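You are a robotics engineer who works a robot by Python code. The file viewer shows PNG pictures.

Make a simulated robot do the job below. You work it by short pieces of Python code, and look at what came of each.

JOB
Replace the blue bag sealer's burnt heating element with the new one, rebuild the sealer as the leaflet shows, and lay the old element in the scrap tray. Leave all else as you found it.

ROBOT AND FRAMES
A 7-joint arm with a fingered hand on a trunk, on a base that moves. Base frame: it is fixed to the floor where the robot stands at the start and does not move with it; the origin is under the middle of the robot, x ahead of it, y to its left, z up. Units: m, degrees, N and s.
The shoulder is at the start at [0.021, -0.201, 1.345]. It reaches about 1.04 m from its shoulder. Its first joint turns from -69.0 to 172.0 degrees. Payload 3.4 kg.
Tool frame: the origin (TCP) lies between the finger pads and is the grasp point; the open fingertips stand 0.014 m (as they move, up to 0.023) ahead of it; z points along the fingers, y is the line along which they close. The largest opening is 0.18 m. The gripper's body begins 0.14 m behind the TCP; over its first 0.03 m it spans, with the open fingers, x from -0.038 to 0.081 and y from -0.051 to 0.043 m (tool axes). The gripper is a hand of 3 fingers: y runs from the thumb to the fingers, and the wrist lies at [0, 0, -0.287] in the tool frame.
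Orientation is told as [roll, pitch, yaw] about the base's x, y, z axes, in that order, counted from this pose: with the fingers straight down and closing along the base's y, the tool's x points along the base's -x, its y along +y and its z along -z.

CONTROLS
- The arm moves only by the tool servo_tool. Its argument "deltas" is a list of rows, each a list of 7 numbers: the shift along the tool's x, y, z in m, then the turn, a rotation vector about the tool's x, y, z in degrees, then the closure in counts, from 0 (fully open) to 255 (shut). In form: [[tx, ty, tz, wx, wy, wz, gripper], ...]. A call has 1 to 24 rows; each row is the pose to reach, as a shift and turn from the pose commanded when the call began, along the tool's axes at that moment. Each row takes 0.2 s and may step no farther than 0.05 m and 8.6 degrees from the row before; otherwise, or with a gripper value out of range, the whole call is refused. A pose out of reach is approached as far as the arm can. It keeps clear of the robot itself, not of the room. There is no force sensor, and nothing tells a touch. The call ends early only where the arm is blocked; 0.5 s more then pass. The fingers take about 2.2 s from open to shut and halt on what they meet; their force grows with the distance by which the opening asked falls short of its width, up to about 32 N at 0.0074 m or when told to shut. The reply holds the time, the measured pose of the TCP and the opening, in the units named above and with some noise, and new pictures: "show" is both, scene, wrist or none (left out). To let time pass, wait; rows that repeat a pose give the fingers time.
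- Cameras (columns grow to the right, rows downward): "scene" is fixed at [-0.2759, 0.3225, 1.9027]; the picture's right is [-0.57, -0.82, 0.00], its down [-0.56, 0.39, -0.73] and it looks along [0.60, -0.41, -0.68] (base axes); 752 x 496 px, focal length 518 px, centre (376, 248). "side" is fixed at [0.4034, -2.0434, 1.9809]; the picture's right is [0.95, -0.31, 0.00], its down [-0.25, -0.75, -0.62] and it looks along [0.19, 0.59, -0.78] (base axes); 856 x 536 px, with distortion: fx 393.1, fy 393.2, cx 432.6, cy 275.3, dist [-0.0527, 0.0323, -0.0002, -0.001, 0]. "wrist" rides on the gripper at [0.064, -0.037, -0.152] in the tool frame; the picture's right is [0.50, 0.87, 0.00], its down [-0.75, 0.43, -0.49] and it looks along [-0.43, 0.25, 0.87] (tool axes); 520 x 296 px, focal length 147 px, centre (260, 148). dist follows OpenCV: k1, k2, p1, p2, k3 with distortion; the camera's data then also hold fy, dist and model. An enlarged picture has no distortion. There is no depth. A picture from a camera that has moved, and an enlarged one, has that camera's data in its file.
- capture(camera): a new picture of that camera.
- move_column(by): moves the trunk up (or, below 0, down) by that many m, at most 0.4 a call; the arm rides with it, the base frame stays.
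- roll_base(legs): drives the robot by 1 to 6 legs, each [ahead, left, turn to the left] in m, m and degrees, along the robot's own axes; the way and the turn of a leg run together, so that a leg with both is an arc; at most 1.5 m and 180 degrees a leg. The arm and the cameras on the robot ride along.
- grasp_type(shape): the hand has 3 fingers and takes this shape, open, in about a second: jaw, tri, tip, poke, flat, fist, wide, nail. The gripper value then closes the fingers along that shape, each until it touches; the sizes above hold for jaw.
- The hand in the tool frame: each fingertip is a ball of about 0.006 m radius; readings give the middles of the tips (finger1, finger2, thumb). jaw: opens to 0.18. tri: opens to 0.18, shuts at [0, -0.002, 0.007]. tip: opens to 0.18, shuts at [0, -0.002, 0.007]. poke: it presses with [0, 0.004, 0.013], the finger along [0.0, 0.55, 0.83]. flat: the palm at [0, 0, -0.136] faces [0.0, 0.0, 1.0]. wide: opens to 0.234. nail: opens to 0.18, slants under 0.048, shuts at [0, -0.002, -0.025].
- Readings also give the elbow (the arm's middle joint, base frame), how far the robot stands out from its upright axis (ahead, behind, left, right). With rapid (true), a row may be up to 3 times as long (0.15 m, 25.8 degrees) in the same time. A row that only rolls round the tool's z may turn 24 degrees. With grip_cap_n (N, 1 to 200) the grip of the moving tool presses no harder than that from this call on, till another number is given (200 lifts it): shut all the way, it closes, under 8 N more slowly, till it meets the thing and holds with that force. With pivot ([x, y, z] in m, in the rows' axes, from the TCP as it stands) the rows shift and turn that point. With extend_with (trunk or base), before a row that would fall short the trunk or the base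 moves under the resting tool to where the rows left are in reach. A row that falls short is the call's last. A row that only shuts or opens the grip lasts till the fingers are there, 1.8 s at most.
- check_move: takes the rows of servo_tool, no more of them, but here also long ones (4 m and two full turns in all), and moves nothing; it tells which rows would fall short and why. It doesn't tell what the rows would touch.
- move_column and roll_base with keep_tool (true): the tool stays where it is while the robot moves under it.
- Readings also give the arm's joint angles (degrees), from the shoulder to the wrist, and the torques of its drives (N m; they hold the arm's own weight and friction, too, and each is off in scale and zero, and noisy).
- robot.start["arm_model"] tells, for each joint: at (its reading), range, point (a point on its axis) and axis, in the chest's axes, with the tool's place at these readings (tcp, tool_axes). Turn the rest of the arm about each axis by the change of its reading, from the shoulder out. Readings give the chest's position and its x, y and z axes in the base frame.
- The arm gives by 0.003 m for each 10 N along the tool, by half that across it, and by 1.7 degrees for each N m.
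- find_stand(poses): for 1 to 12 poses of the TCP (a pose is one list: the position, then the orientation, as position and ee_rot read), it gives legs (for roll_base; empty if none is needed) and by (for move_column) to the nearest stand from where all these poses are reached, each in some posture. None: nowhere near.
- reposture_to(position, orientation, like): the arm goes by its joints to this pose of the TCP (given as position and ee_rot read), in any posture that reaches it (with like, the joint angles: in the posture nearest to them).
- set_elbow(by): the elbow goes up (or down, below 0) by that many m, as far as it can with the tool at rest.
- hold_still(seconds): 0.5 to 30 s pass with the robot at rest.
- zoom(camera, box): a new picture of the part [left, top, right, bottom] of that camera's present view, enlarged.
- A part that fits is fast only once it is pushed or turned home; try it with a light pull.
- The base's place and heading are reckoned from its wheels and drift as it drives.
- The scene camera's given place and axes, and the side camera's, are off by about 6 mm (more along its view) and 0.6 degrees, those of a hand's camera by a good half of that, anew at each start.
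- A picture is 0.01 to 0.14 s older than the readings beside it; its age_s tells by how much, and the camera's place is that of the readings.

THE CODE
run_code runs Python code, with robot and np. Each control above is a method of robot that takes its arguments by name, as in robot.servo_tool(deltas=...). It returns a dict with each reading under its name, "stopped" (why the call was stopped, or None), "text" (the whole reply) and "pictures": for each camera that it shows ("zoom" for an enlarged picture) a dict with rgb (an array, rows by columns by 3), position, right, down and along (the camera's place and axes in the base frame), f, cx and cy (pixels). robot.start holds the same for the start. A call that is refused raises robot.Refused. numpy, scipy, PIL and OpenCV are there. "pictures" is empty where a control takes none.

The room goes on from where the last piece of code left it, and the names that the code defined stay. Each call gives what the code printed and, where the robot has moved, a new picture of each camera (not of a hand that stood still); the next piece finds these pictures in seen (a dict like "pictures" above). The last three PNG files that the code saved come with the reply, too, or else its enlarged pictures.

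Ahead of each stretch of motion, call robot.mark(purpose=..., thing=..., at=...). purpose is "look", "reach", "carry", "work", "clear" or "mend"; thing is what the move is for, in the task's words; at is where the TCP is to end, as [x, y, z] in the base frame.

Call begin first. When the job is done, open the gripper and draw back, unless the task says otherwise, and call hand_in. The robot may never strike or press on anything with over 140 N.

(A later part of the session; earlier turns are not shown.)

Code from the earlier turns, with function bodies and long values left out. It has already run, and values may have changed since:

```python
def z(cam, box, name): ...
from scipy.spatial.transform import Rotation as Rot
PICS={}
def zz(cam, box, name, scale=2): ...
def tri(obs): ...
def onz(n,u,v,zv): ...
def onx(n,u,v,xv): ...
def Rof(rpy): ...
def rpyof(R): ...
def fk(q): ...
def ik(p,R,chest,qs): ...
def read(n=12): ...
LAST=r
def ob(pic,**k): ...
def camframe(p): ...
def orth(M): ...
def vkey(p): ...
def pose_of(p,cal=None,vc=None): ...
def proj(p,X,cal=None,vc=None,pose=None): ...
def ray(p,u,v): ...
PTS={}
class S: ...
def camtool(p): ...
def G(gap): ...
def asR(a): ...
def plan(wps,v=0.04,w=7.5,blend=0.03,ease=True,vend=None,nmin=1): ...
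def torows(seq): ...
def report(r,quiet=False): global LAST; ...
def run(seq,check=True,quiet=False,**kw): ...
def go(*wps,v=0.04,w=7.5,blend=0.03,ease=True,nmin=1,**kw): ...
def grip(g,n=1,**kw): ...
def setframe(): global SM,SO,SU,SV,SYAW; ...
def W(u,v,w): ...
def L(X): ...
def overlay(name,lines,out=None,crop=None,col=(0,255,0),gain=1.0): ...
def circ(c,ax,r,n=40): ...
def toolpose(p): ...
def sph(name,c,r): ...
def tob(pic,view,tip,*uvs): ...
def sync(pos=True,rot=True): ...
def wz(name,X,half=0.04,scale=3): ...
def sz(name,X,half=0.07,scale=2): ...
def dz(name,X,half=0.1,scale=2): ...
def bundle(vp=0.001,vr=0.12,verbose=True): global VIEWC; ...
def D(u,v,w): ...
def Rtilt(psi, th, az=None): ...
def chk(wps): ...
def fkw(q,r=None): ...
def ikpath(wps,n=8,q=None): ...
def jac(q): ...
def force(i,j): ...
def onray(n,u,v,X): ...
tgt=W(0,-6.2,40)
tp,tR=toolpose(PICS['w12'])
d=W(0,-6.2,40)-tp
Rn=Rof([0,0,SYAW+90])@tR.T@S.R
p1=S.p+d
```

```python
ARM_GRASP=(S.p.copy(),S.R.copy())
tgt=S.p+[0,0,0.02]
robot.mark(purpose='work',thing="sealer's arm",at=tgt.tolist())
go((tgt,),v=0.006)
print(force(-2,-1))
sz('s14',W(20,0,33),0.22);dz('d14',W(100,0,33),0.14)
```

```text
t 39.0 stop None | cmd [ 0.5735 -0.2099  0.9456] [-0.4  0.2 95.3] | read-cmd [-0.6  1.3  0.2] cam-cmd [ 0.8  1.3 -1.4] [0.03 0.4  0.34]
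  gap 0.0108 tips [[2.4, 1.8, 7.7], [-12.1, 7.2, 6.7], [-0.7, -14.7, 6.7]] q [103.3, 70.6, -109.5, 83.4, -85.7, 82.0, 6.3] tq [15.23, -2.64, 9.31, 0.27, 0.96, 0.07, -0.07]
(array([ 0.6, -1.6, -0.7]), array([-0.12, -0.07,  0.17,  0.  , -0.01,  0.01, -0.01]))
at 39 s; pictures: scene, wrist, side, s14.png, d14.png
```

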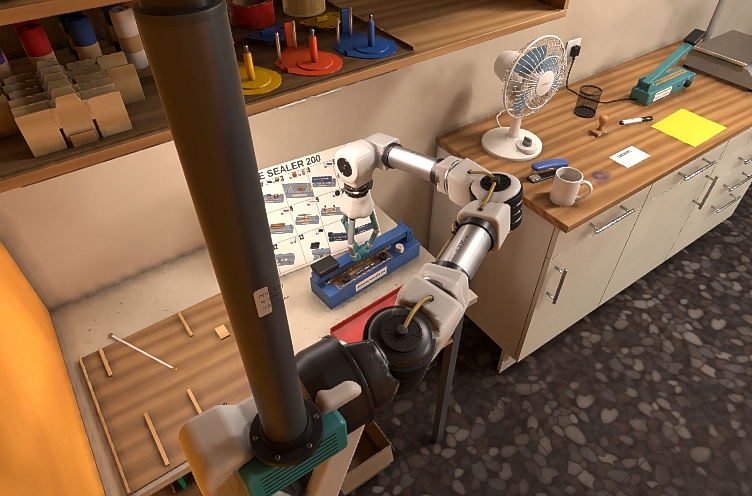

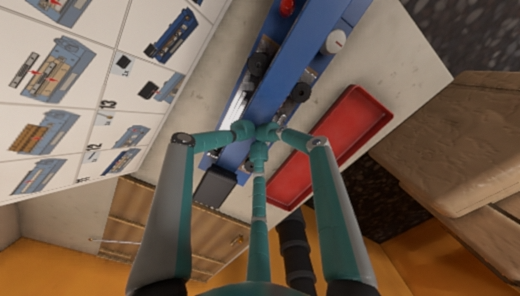

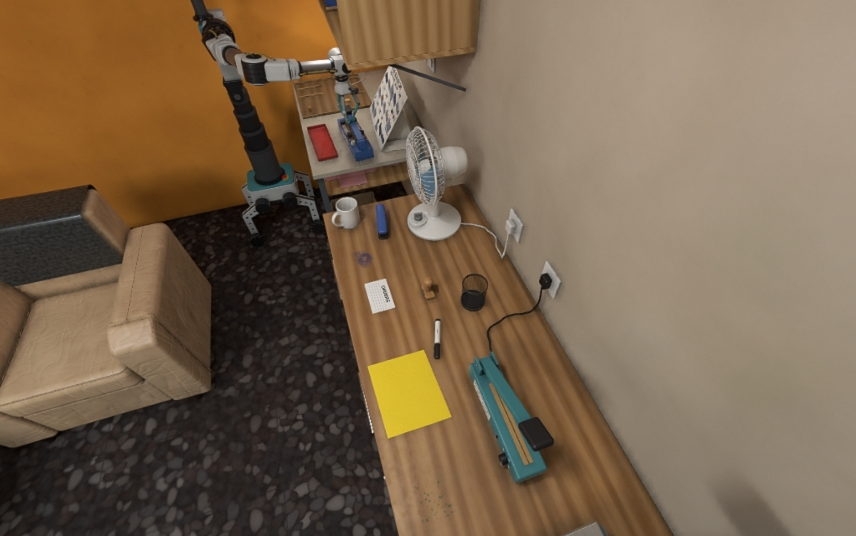

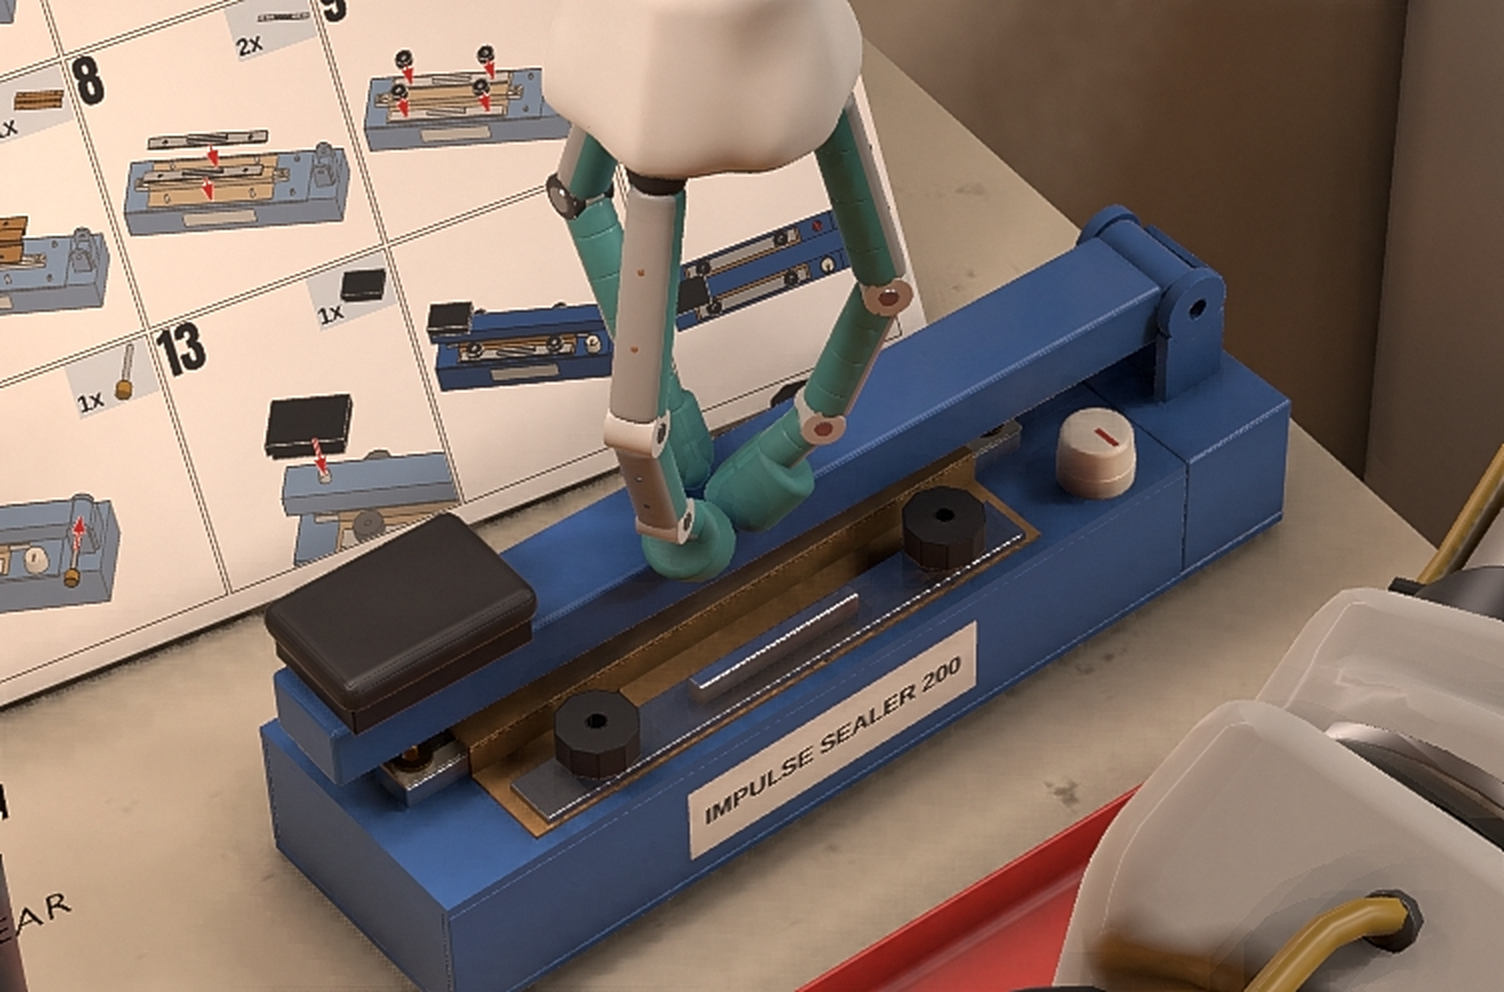

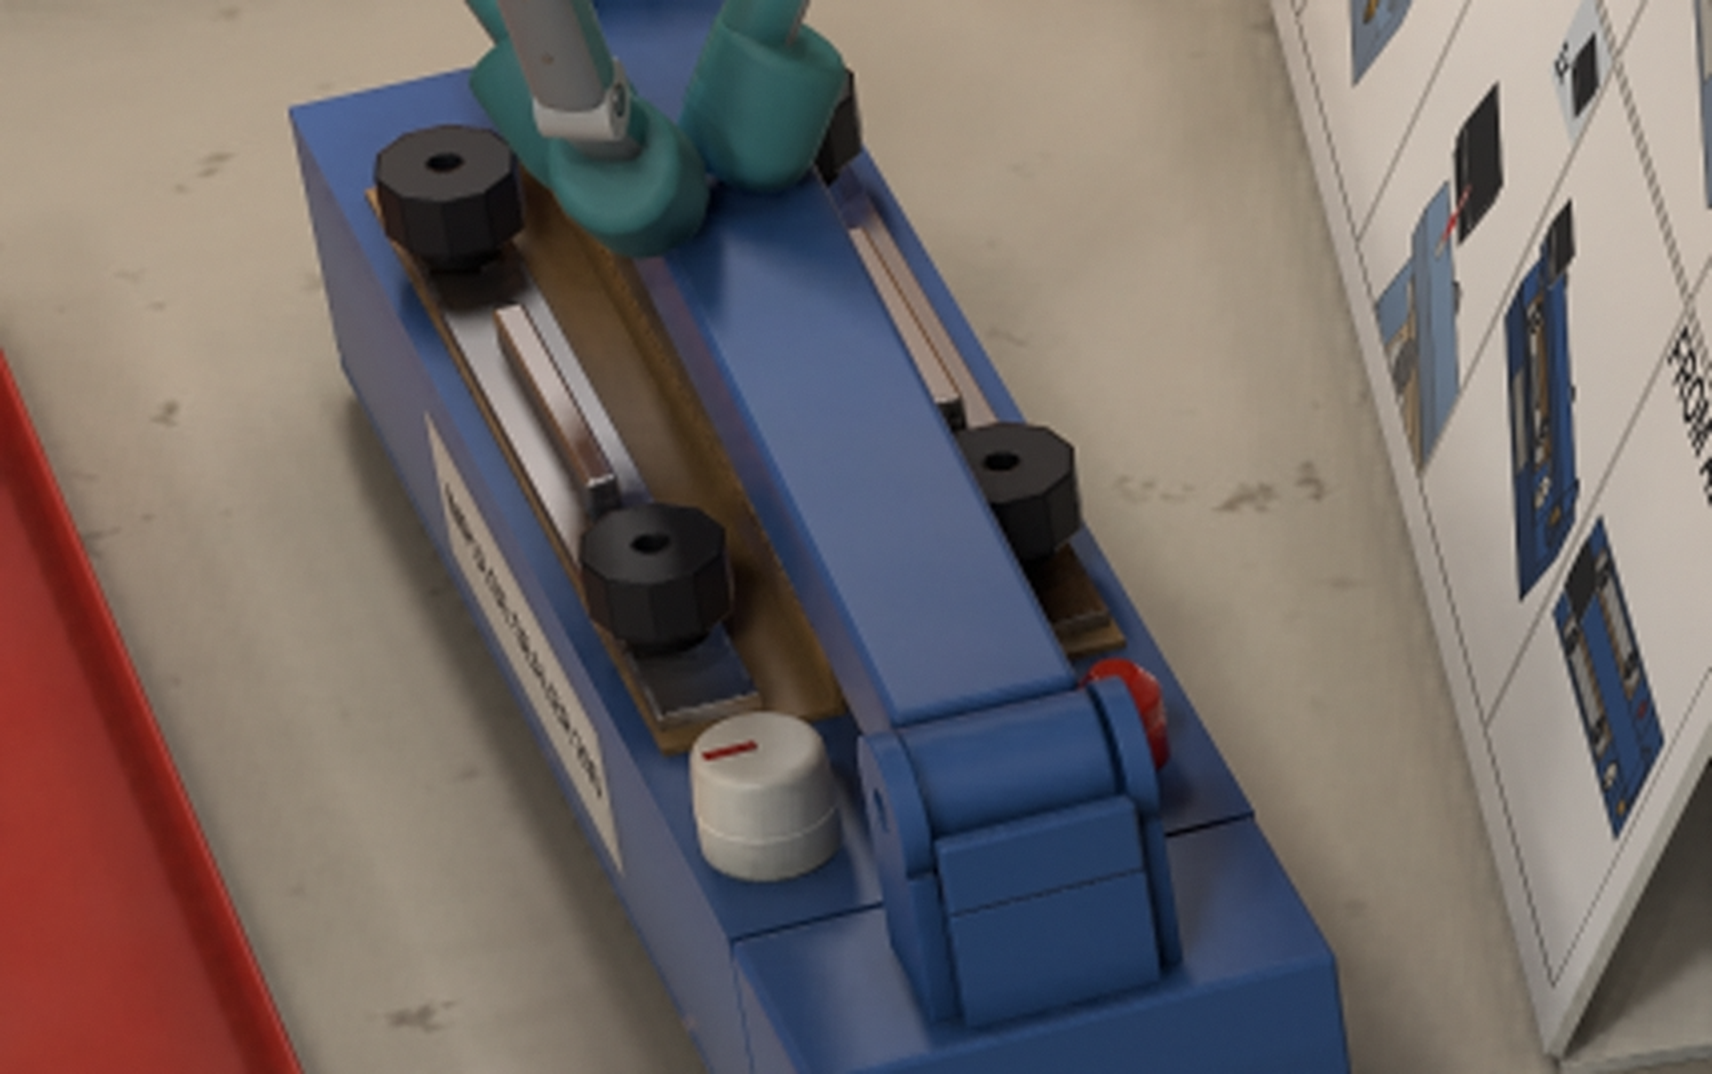

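```python
print(LAST['text'])
tips13=np.array(S.log[-2][8]);tips14=np.array(S.log[-1][8])
wz('w14',S.p,0.05)
tp,tR=toolpose(PICS['w14']);overlay('w14',[sph('w14',tp+tR@t,.0063) for t in tips14],gain=1.4)
tp,tR=toolpose(PICS['w13'])
box=[np.array([W(-60,v,w),W(60,v,w)]) for v in(-14.8,15.6) for w in (22.6,42.6)]
overlay('w13',[sph('w13',tp+tR@t,.0063) for t in tips13]+box,gain=1.4)
overlay('s13',[sph('s13',tp+tR@t,.0063) for t in tips13]+box,gain=1.4)
```

```text
time_s: 39.0
position: [0.5729, -0.2086, 0.9458]
ee_rot: [-0.1, 0.2, 95.7]
finger_gap: 0.0108
shape: jaw
fingertips: [[0.0024, 0.0018, 0.0077], [-0.0121, 0.0072, 0.0067], [-0.0007, -0.0147, 0.0067]]
joint angles: [103.3, 70.6, -109.5, 83.4, -85.7, 82.0, 6.3]
joint torques: [15.23, -2.64, 9.31, 0.27, 0.96, 0.07, -0.07]
elbow: [0.2314, -0.3045, 1.2814]
joints allow a turn about the tool's z of: [160.0, -170.0]
trunk travel left (down, up): [-0.37, 0.172]
robot x, y, heading: [0.0474, 0.2514, 0.0]
stands out: [0.595, 0.274, 0.261, 0.63]
chest position: [0.059, 0.2408, 1.2621]
chest axes: [[0.9996, 0.001, -0.0294], [-0.0009, 1.0, 0.0061], [0.0294, -0.006, 0.9995]]
at 39 s; pictures: w14_o.png, w13_o.png, s13_o.png
```

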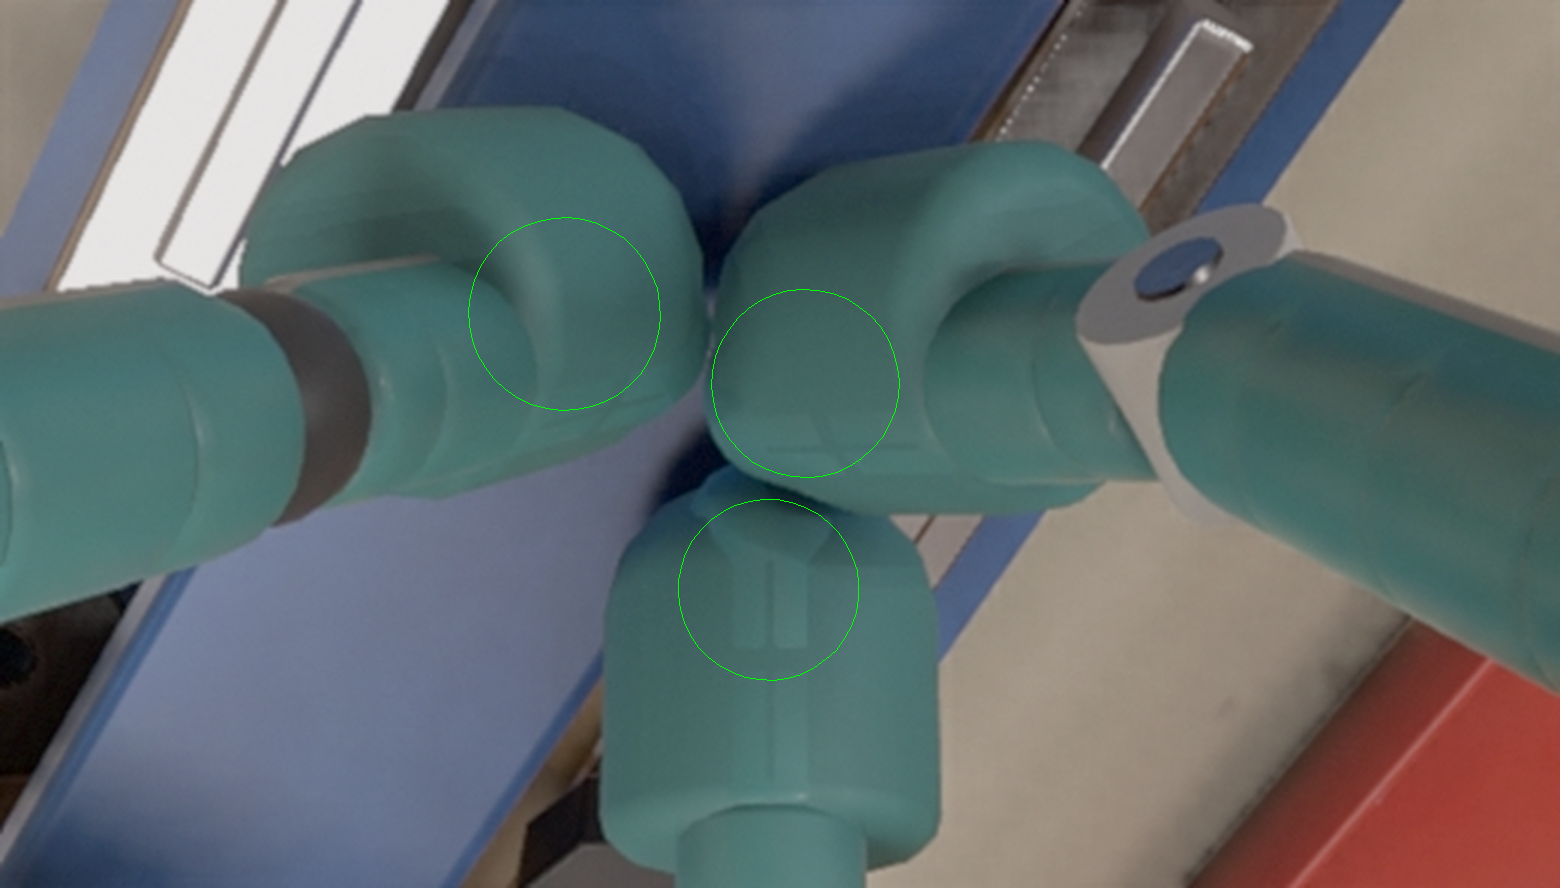

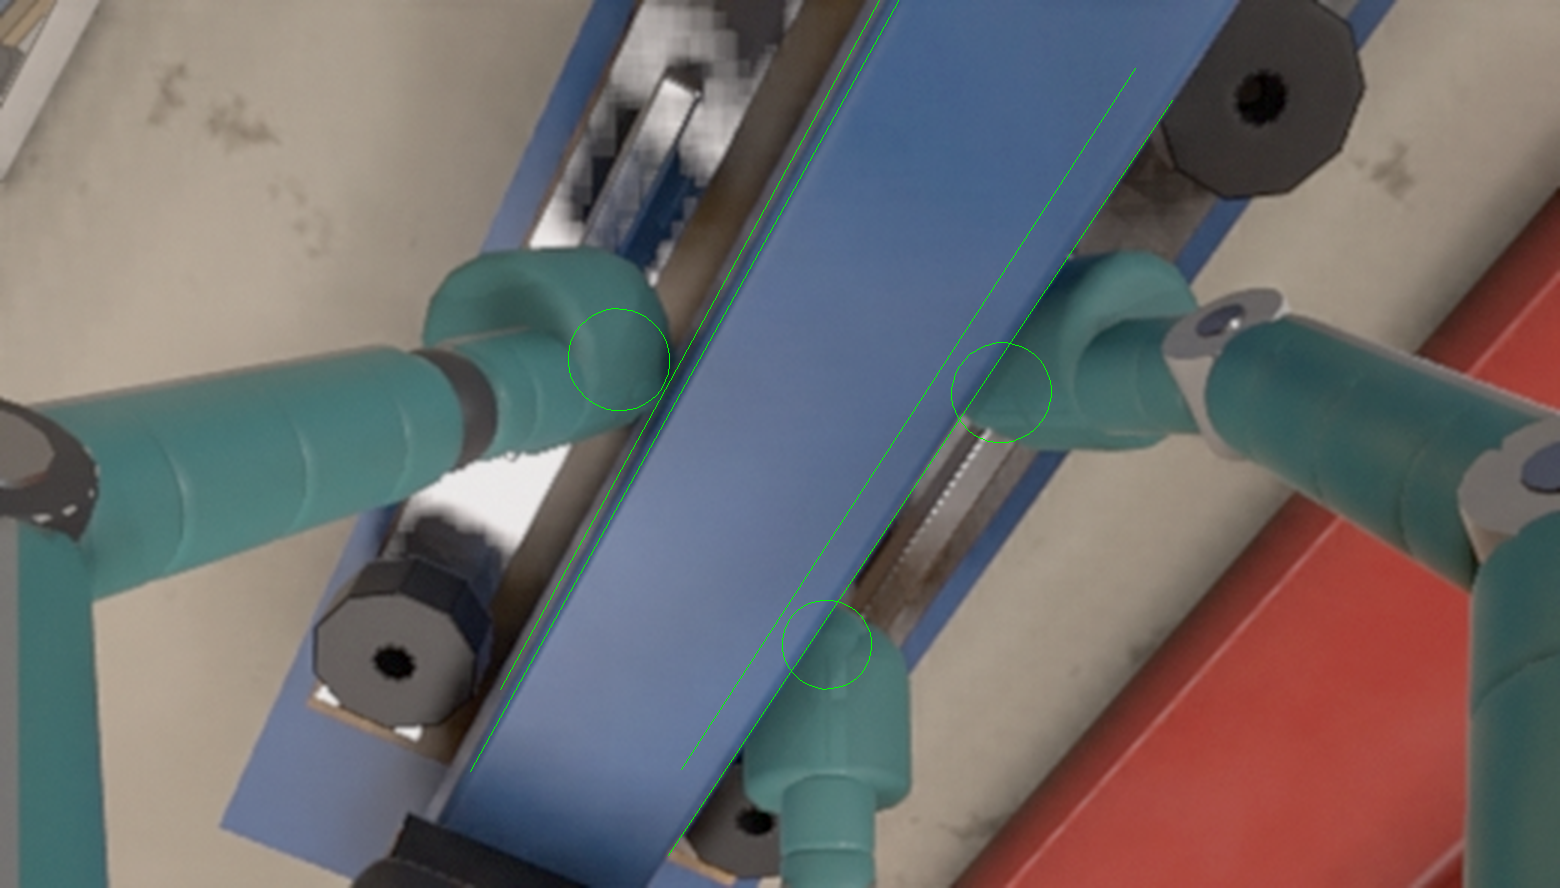

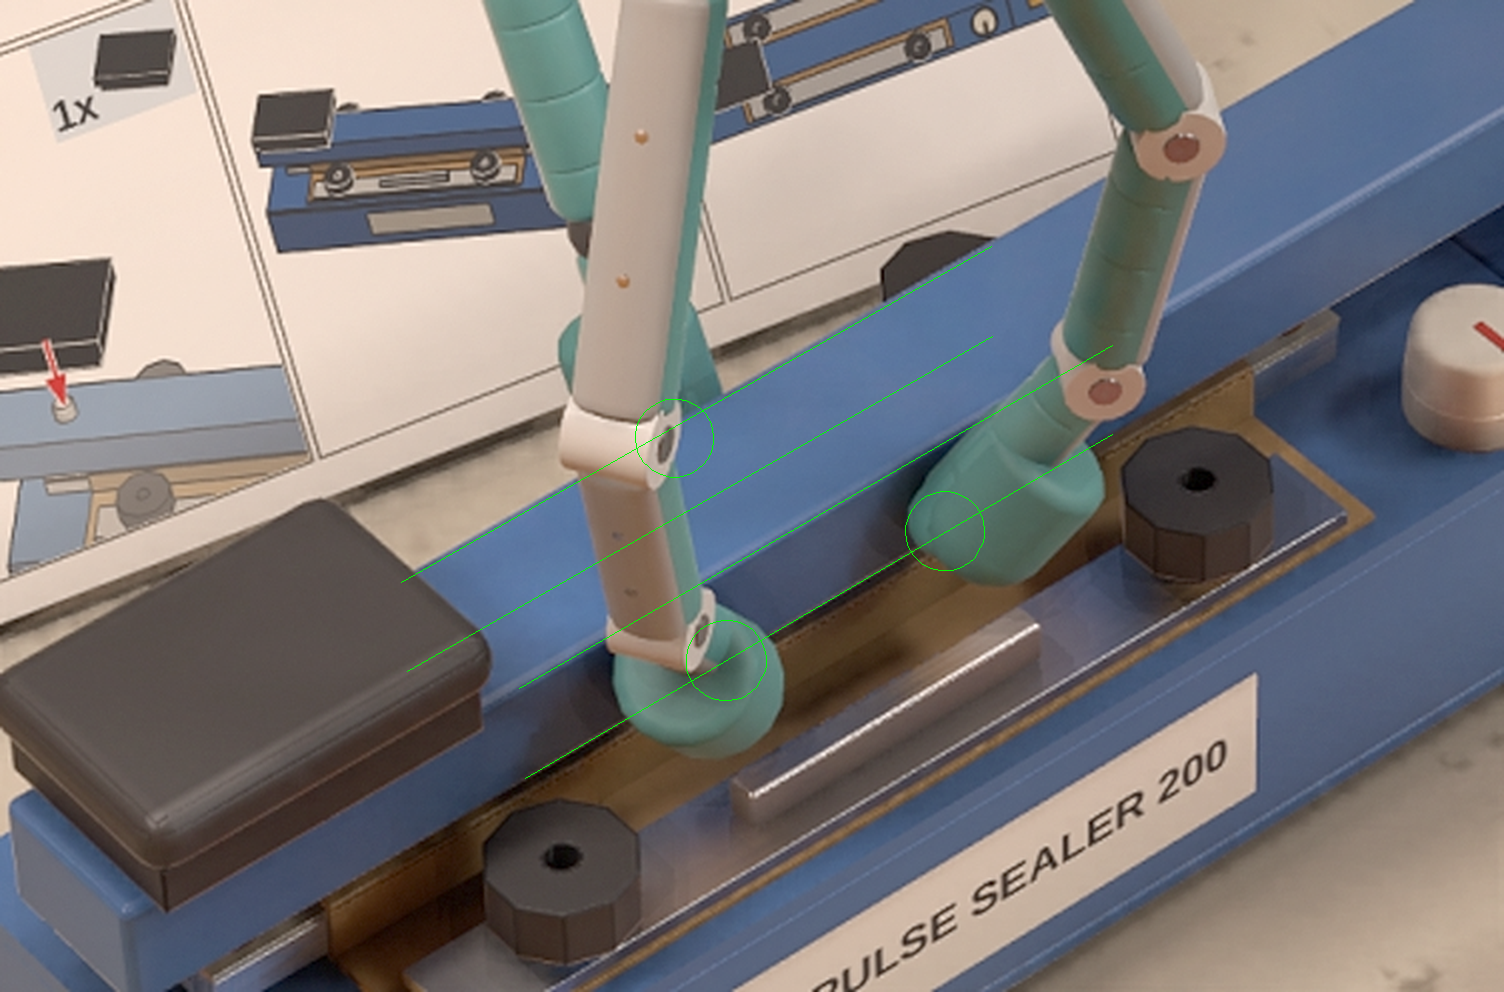

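```python
def onw(n,u,v,w): return L(onz(n,u,v,SO[2]+w/1000))
print(onw('s14',338,737,42.4),onw('s14',343,783,22.6),onw('s14',277,678,42.4),onw('s14',1160,288,42.8),onw('s14',1095,238,42.8),onw('d14',893,724,42.8),onw('d14',1080,681,42.8))
print(onw('a2',415,562,42.4),onw('a2',325,470,42.4),onw('a3',993,267,42.8),onw('a3',897,192,42.8))
```

```text
[-135.1255   -5.7622   42.4   ] [-134.6495   -4.8995   22.6   ] [-135.0373   23.6705   42.4   ] [164.9267 -14.4802  42.8   ] [165.3036  15.5052  42.8   ] [166.3989 -15.5316  42.8   ] [166.7118  16.2247  42.8   ]
[-134.5421  -15.3736   42.4   ] [-133.7011   14.8996   42.4   ] [166.9787 -13.7236  42.8   ] [167.5897  14.9107  42.8   ]
at 39 s; pictures: none, as the robot has not moved
```

```python
Rn=Rot.from_rotvec([0,0,np.radians(-1.6)]).as_matrix()@S.R
tgt=ARM_GRASP[0]+D(0,4.8,-4.5)
robot.mark(purpose='mend',thing="sealer's arm",at=tgt.tolist())
seq=[(S.p+D(0,2,0),S.R,G(0.066))]
seq+=[(S.p+D(0,4.8,-3),Rn,G(0.066)),(S.p+D(0,4.8,-10),Rn,G(0.066)),(S.p+D(0,4.8,-19),Rn,G(0.066)),(tgt,Rn,G(0.066))]
seq=[(S.p.copy(),S.R.copy(),G(0.066))]+seq[1:]+[(tgt,Rn,G(0.066)),(tgt,Rn,255)]+[(tgt,Rn,255)]*4
run(seq,grip_cap_n=200)
print(force(-2,-1))
wz('w15',W(0,0,33),0.08);sz('s15',W(0,0,33),0.12)
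```

```text
t 43.7 stop None | cmd [ 0.5783 -0.2094  0.9211] [-0.4  0.2 93.7] | read-cmd [-0.4  1.6  0.5] cam-cmd [-1.9 -0.8 -1.2] [-0.03  0.43  0.27]
  gap 0.0364 tips [[16.6, 12.1, 8.8], [-22.3, 13.0, 7.7], [0.4, -29.8, 8.1]] q [100.6, 69.6, -109.8, 82.0, -85.8, 79.2, 7.6] tq [16.46, -3.57, 9.7, 0.33, 1.11, -0.43, -0.07]
(array([-0.6,  1.7,  0.6]), array([ 0.38, -0.19, -0.48,  0.03, -0.01,  0.  , -0.  ]))
at 44 s; pictures: scene, wrist, side, w15.png, s15.png
```

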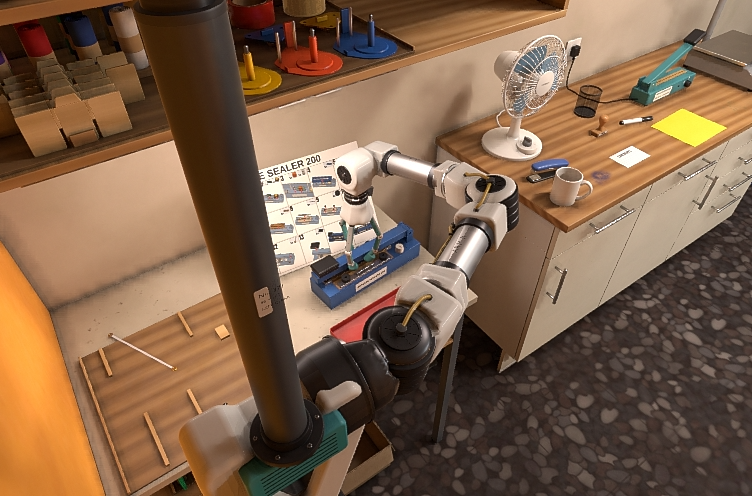

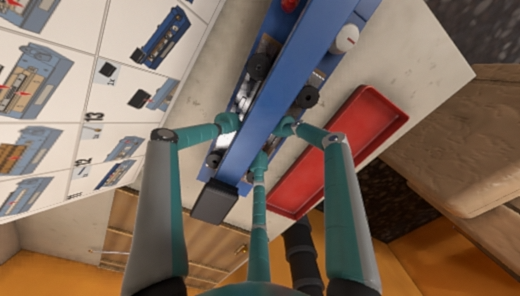

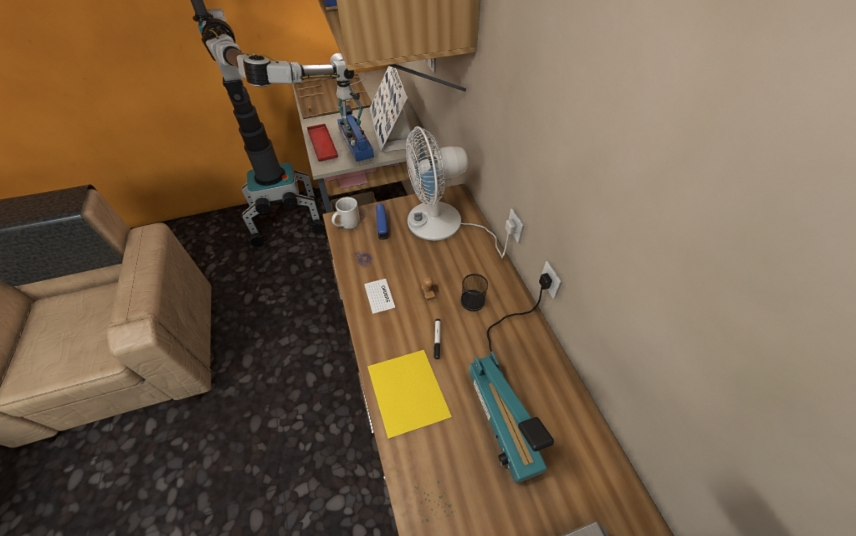

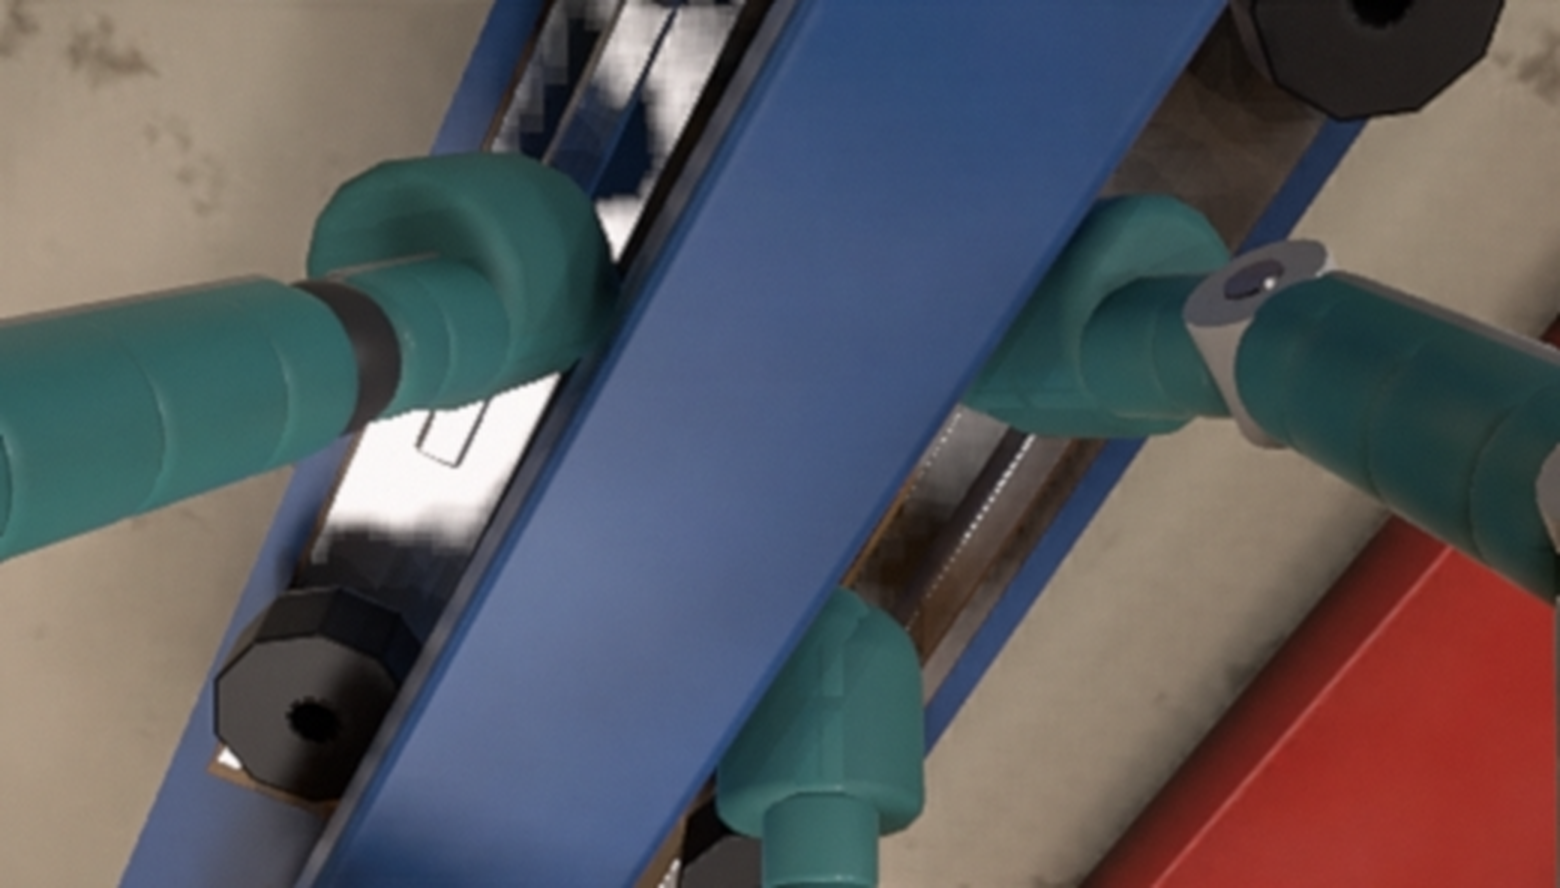

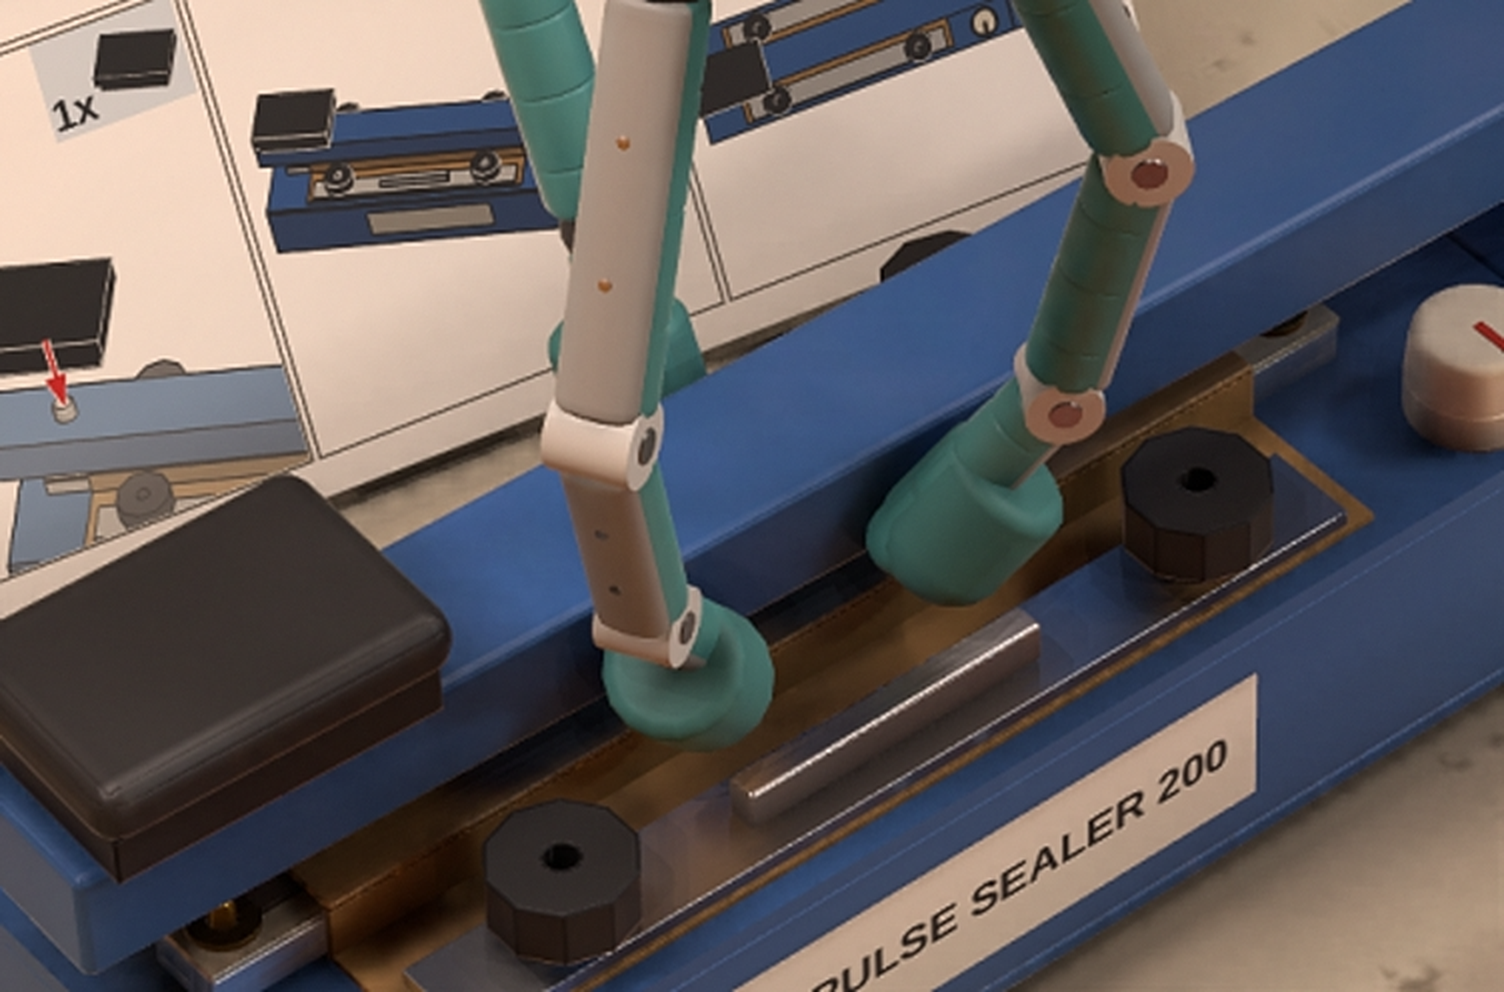

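```python
sz('s15b',W(20,0,33),0.22)
tgt=S.p+[0,0,0.008]
robot.mark(purpose='work',thing="sealer's arm",at=tgt.tolist())
go((tgt,),v=0.002,ease=False)
print(force(-2,-1))
sz('s16',W(20,0,33),0.22);dz('d16',W(60,0,33),0.18)
```

```text
t 45.1 stop None | cmd [ 0.5783 -0.2094  0.9291] [-0.4  0.2 93.7] | read-cmd [-0.1  3.1 -0.9] cam-cmd [ 0.3 -1.1 -2.3] [0.12 0.51 0.41]
  gap 0.0315 tips [[-0.2, 8.1, 5.7], [-10.3, 8.6, 4.3], [0.3, -32.2, 7.3]] q [101.1, 69.6, -109.4, 82.0, -85.7, 80.1, 7.6] tq [17.63, -3.78, 11.04, -0.07, 1.4, -0.55, -0.04]
(array([-0.1,  0.4,  2.7]), array([-0.31,  0.05,  0.16, -0.32,  0.11,  0.  ,  0.03]))
at 45 s; pictures: scene, wrist, side, s15b.png, s16.png, d16.png
```

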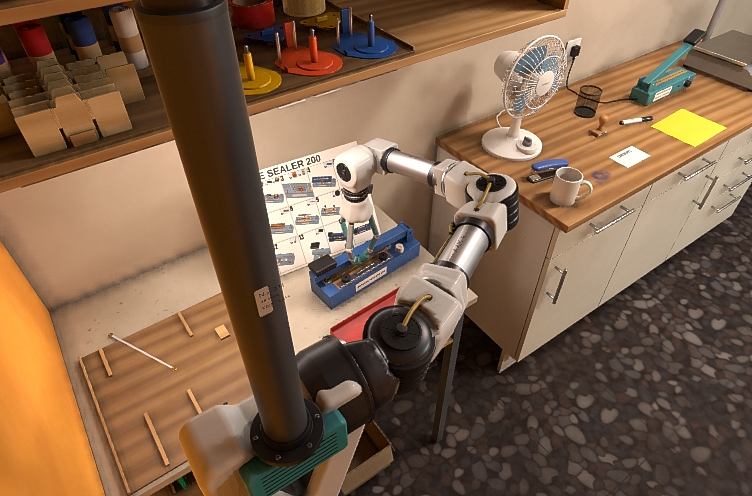

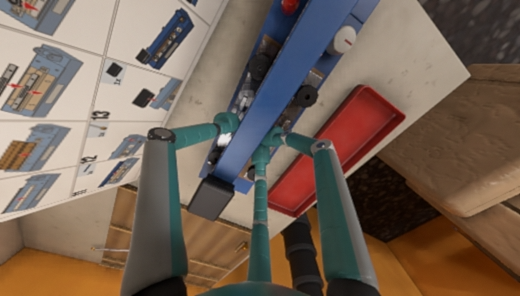

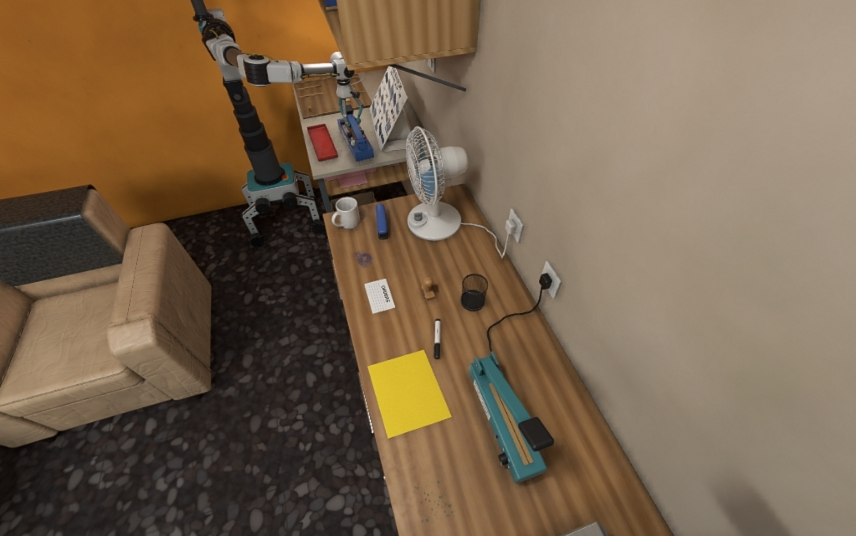

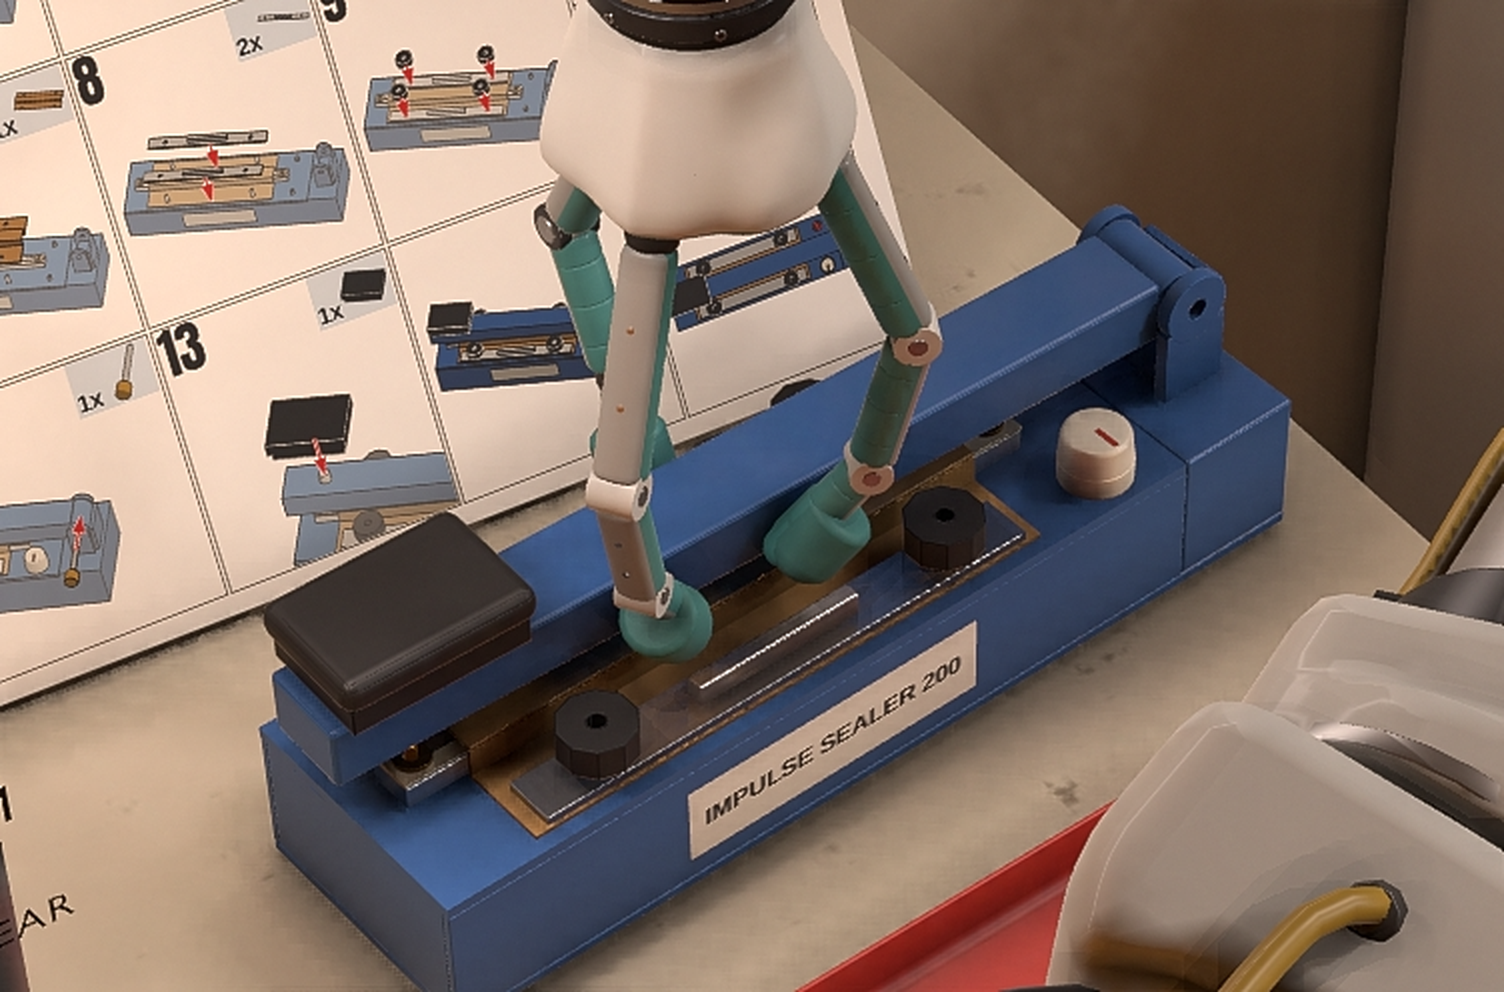

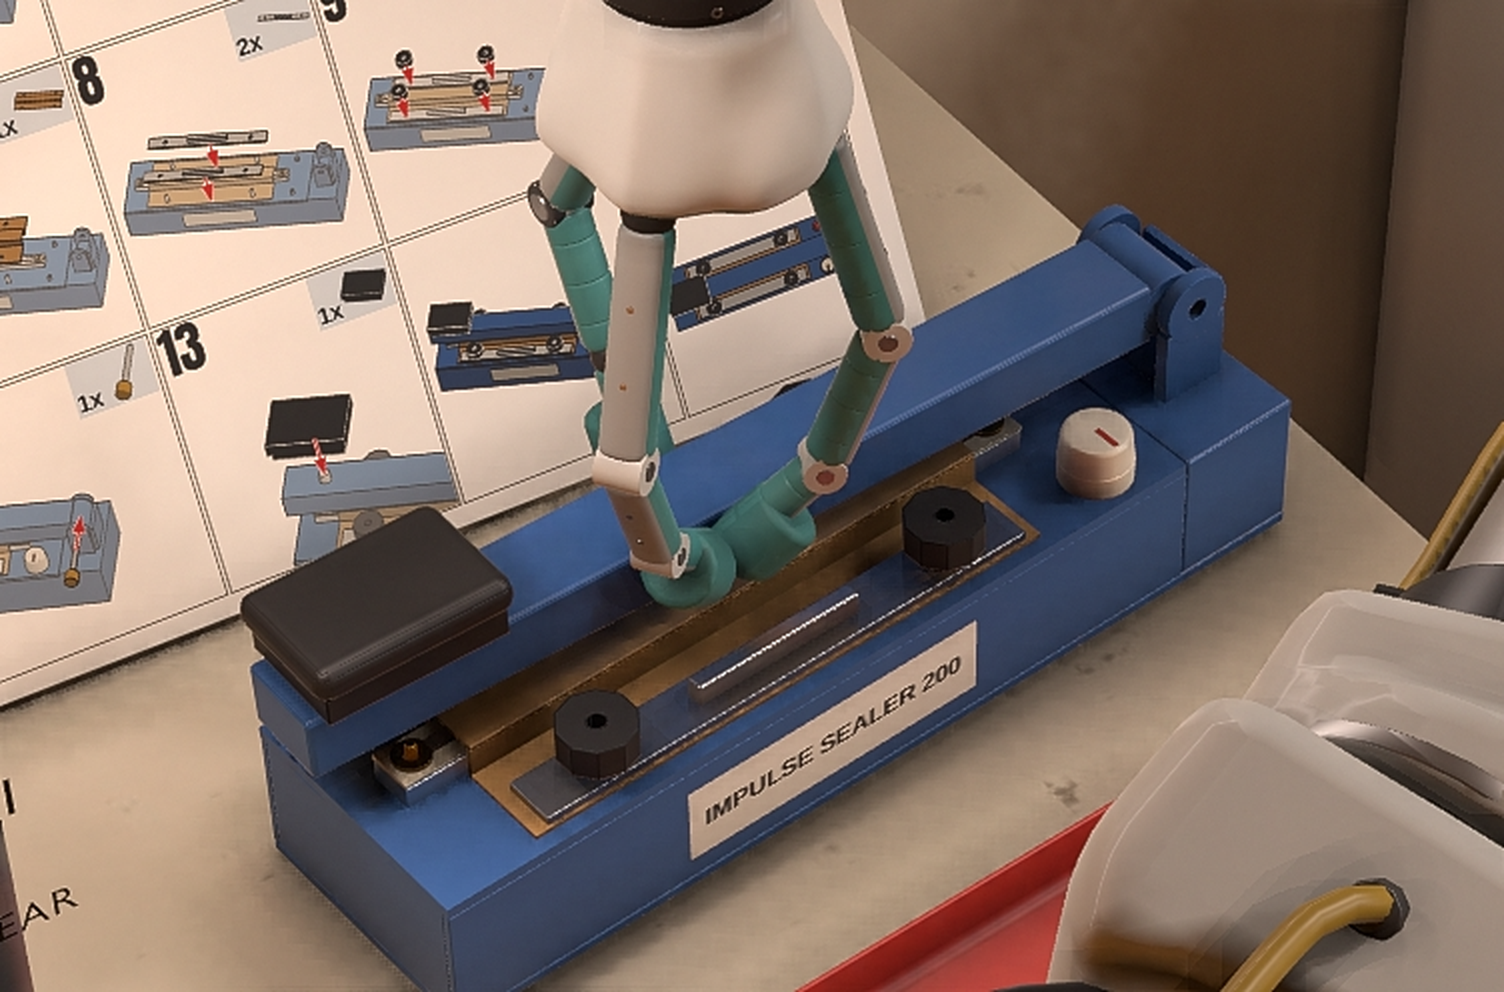

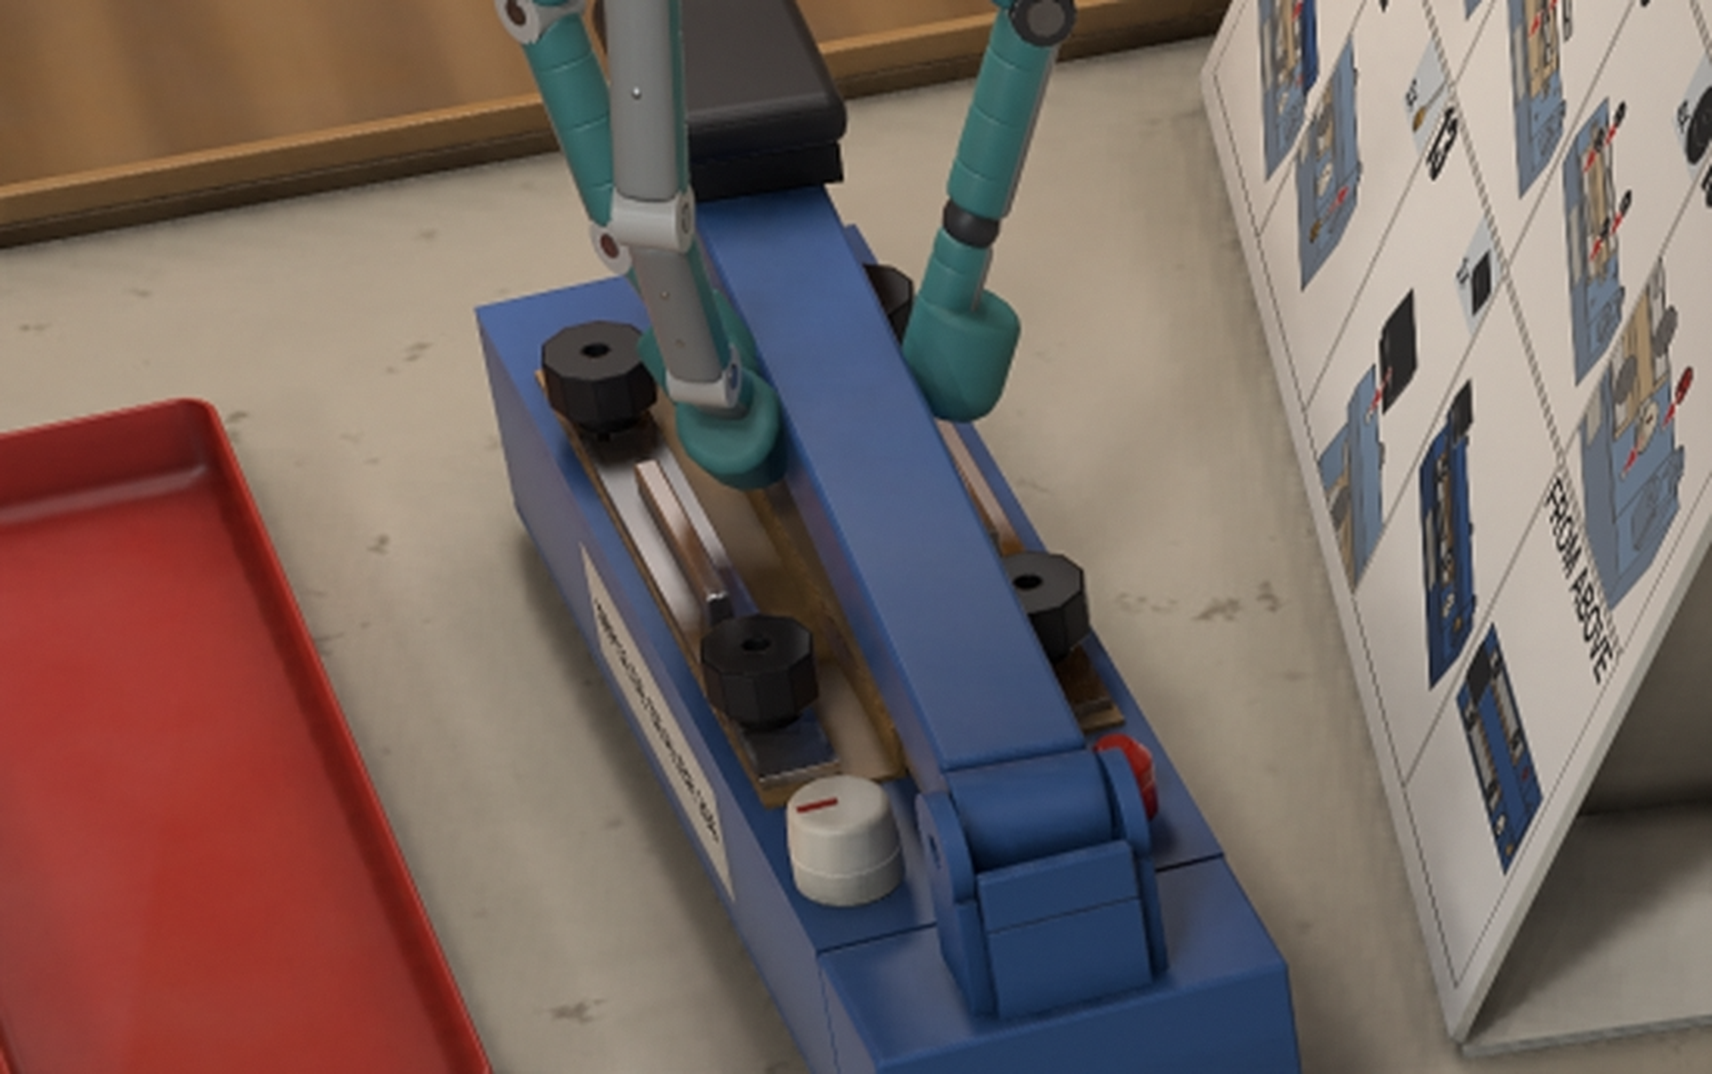

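```python
tgt=S.p+[0,0,0.012]
robot.mark(purpose='work',thing="sealer's arm",at=tgt.tolist())
go((tgt,),v=0.003,ease=False)
print(force(-3,-1))
sz('s17',W(20,0,33),0.22);dz('d17',W(60,0,33),0.18)
```

```text
t 46.7 stop None | cmd [ 0.5783 -0.2094  0.9411] [-0.4  0.2 93.7] | read-cmd [-0.   2.3 -1.4] cam-cmd [ 1.2  0.2 -1.3] [-0.17  0.22  0.21]
  gap 0.0324 tips [[-1.0, 7.8, 6.1], [-8.2, 8.0, 2.6], [0.1, -29.8, 5.2]] q [102.1, 69.9, -108.7, 82.5, -86.0, 81.5, 8.0] tq [17.97, -2.33, 10.55, 0.33, 1.1, 0.05, 0.04]
(array([ 0.9, -1.8,  3.9]), array([ 0.1 ,  0.53,  0.03,  0.27, -0.03, -0.06,  0.11]))
at 47 s; pictures: scene, wrist, side, s17.png, d17.png
```

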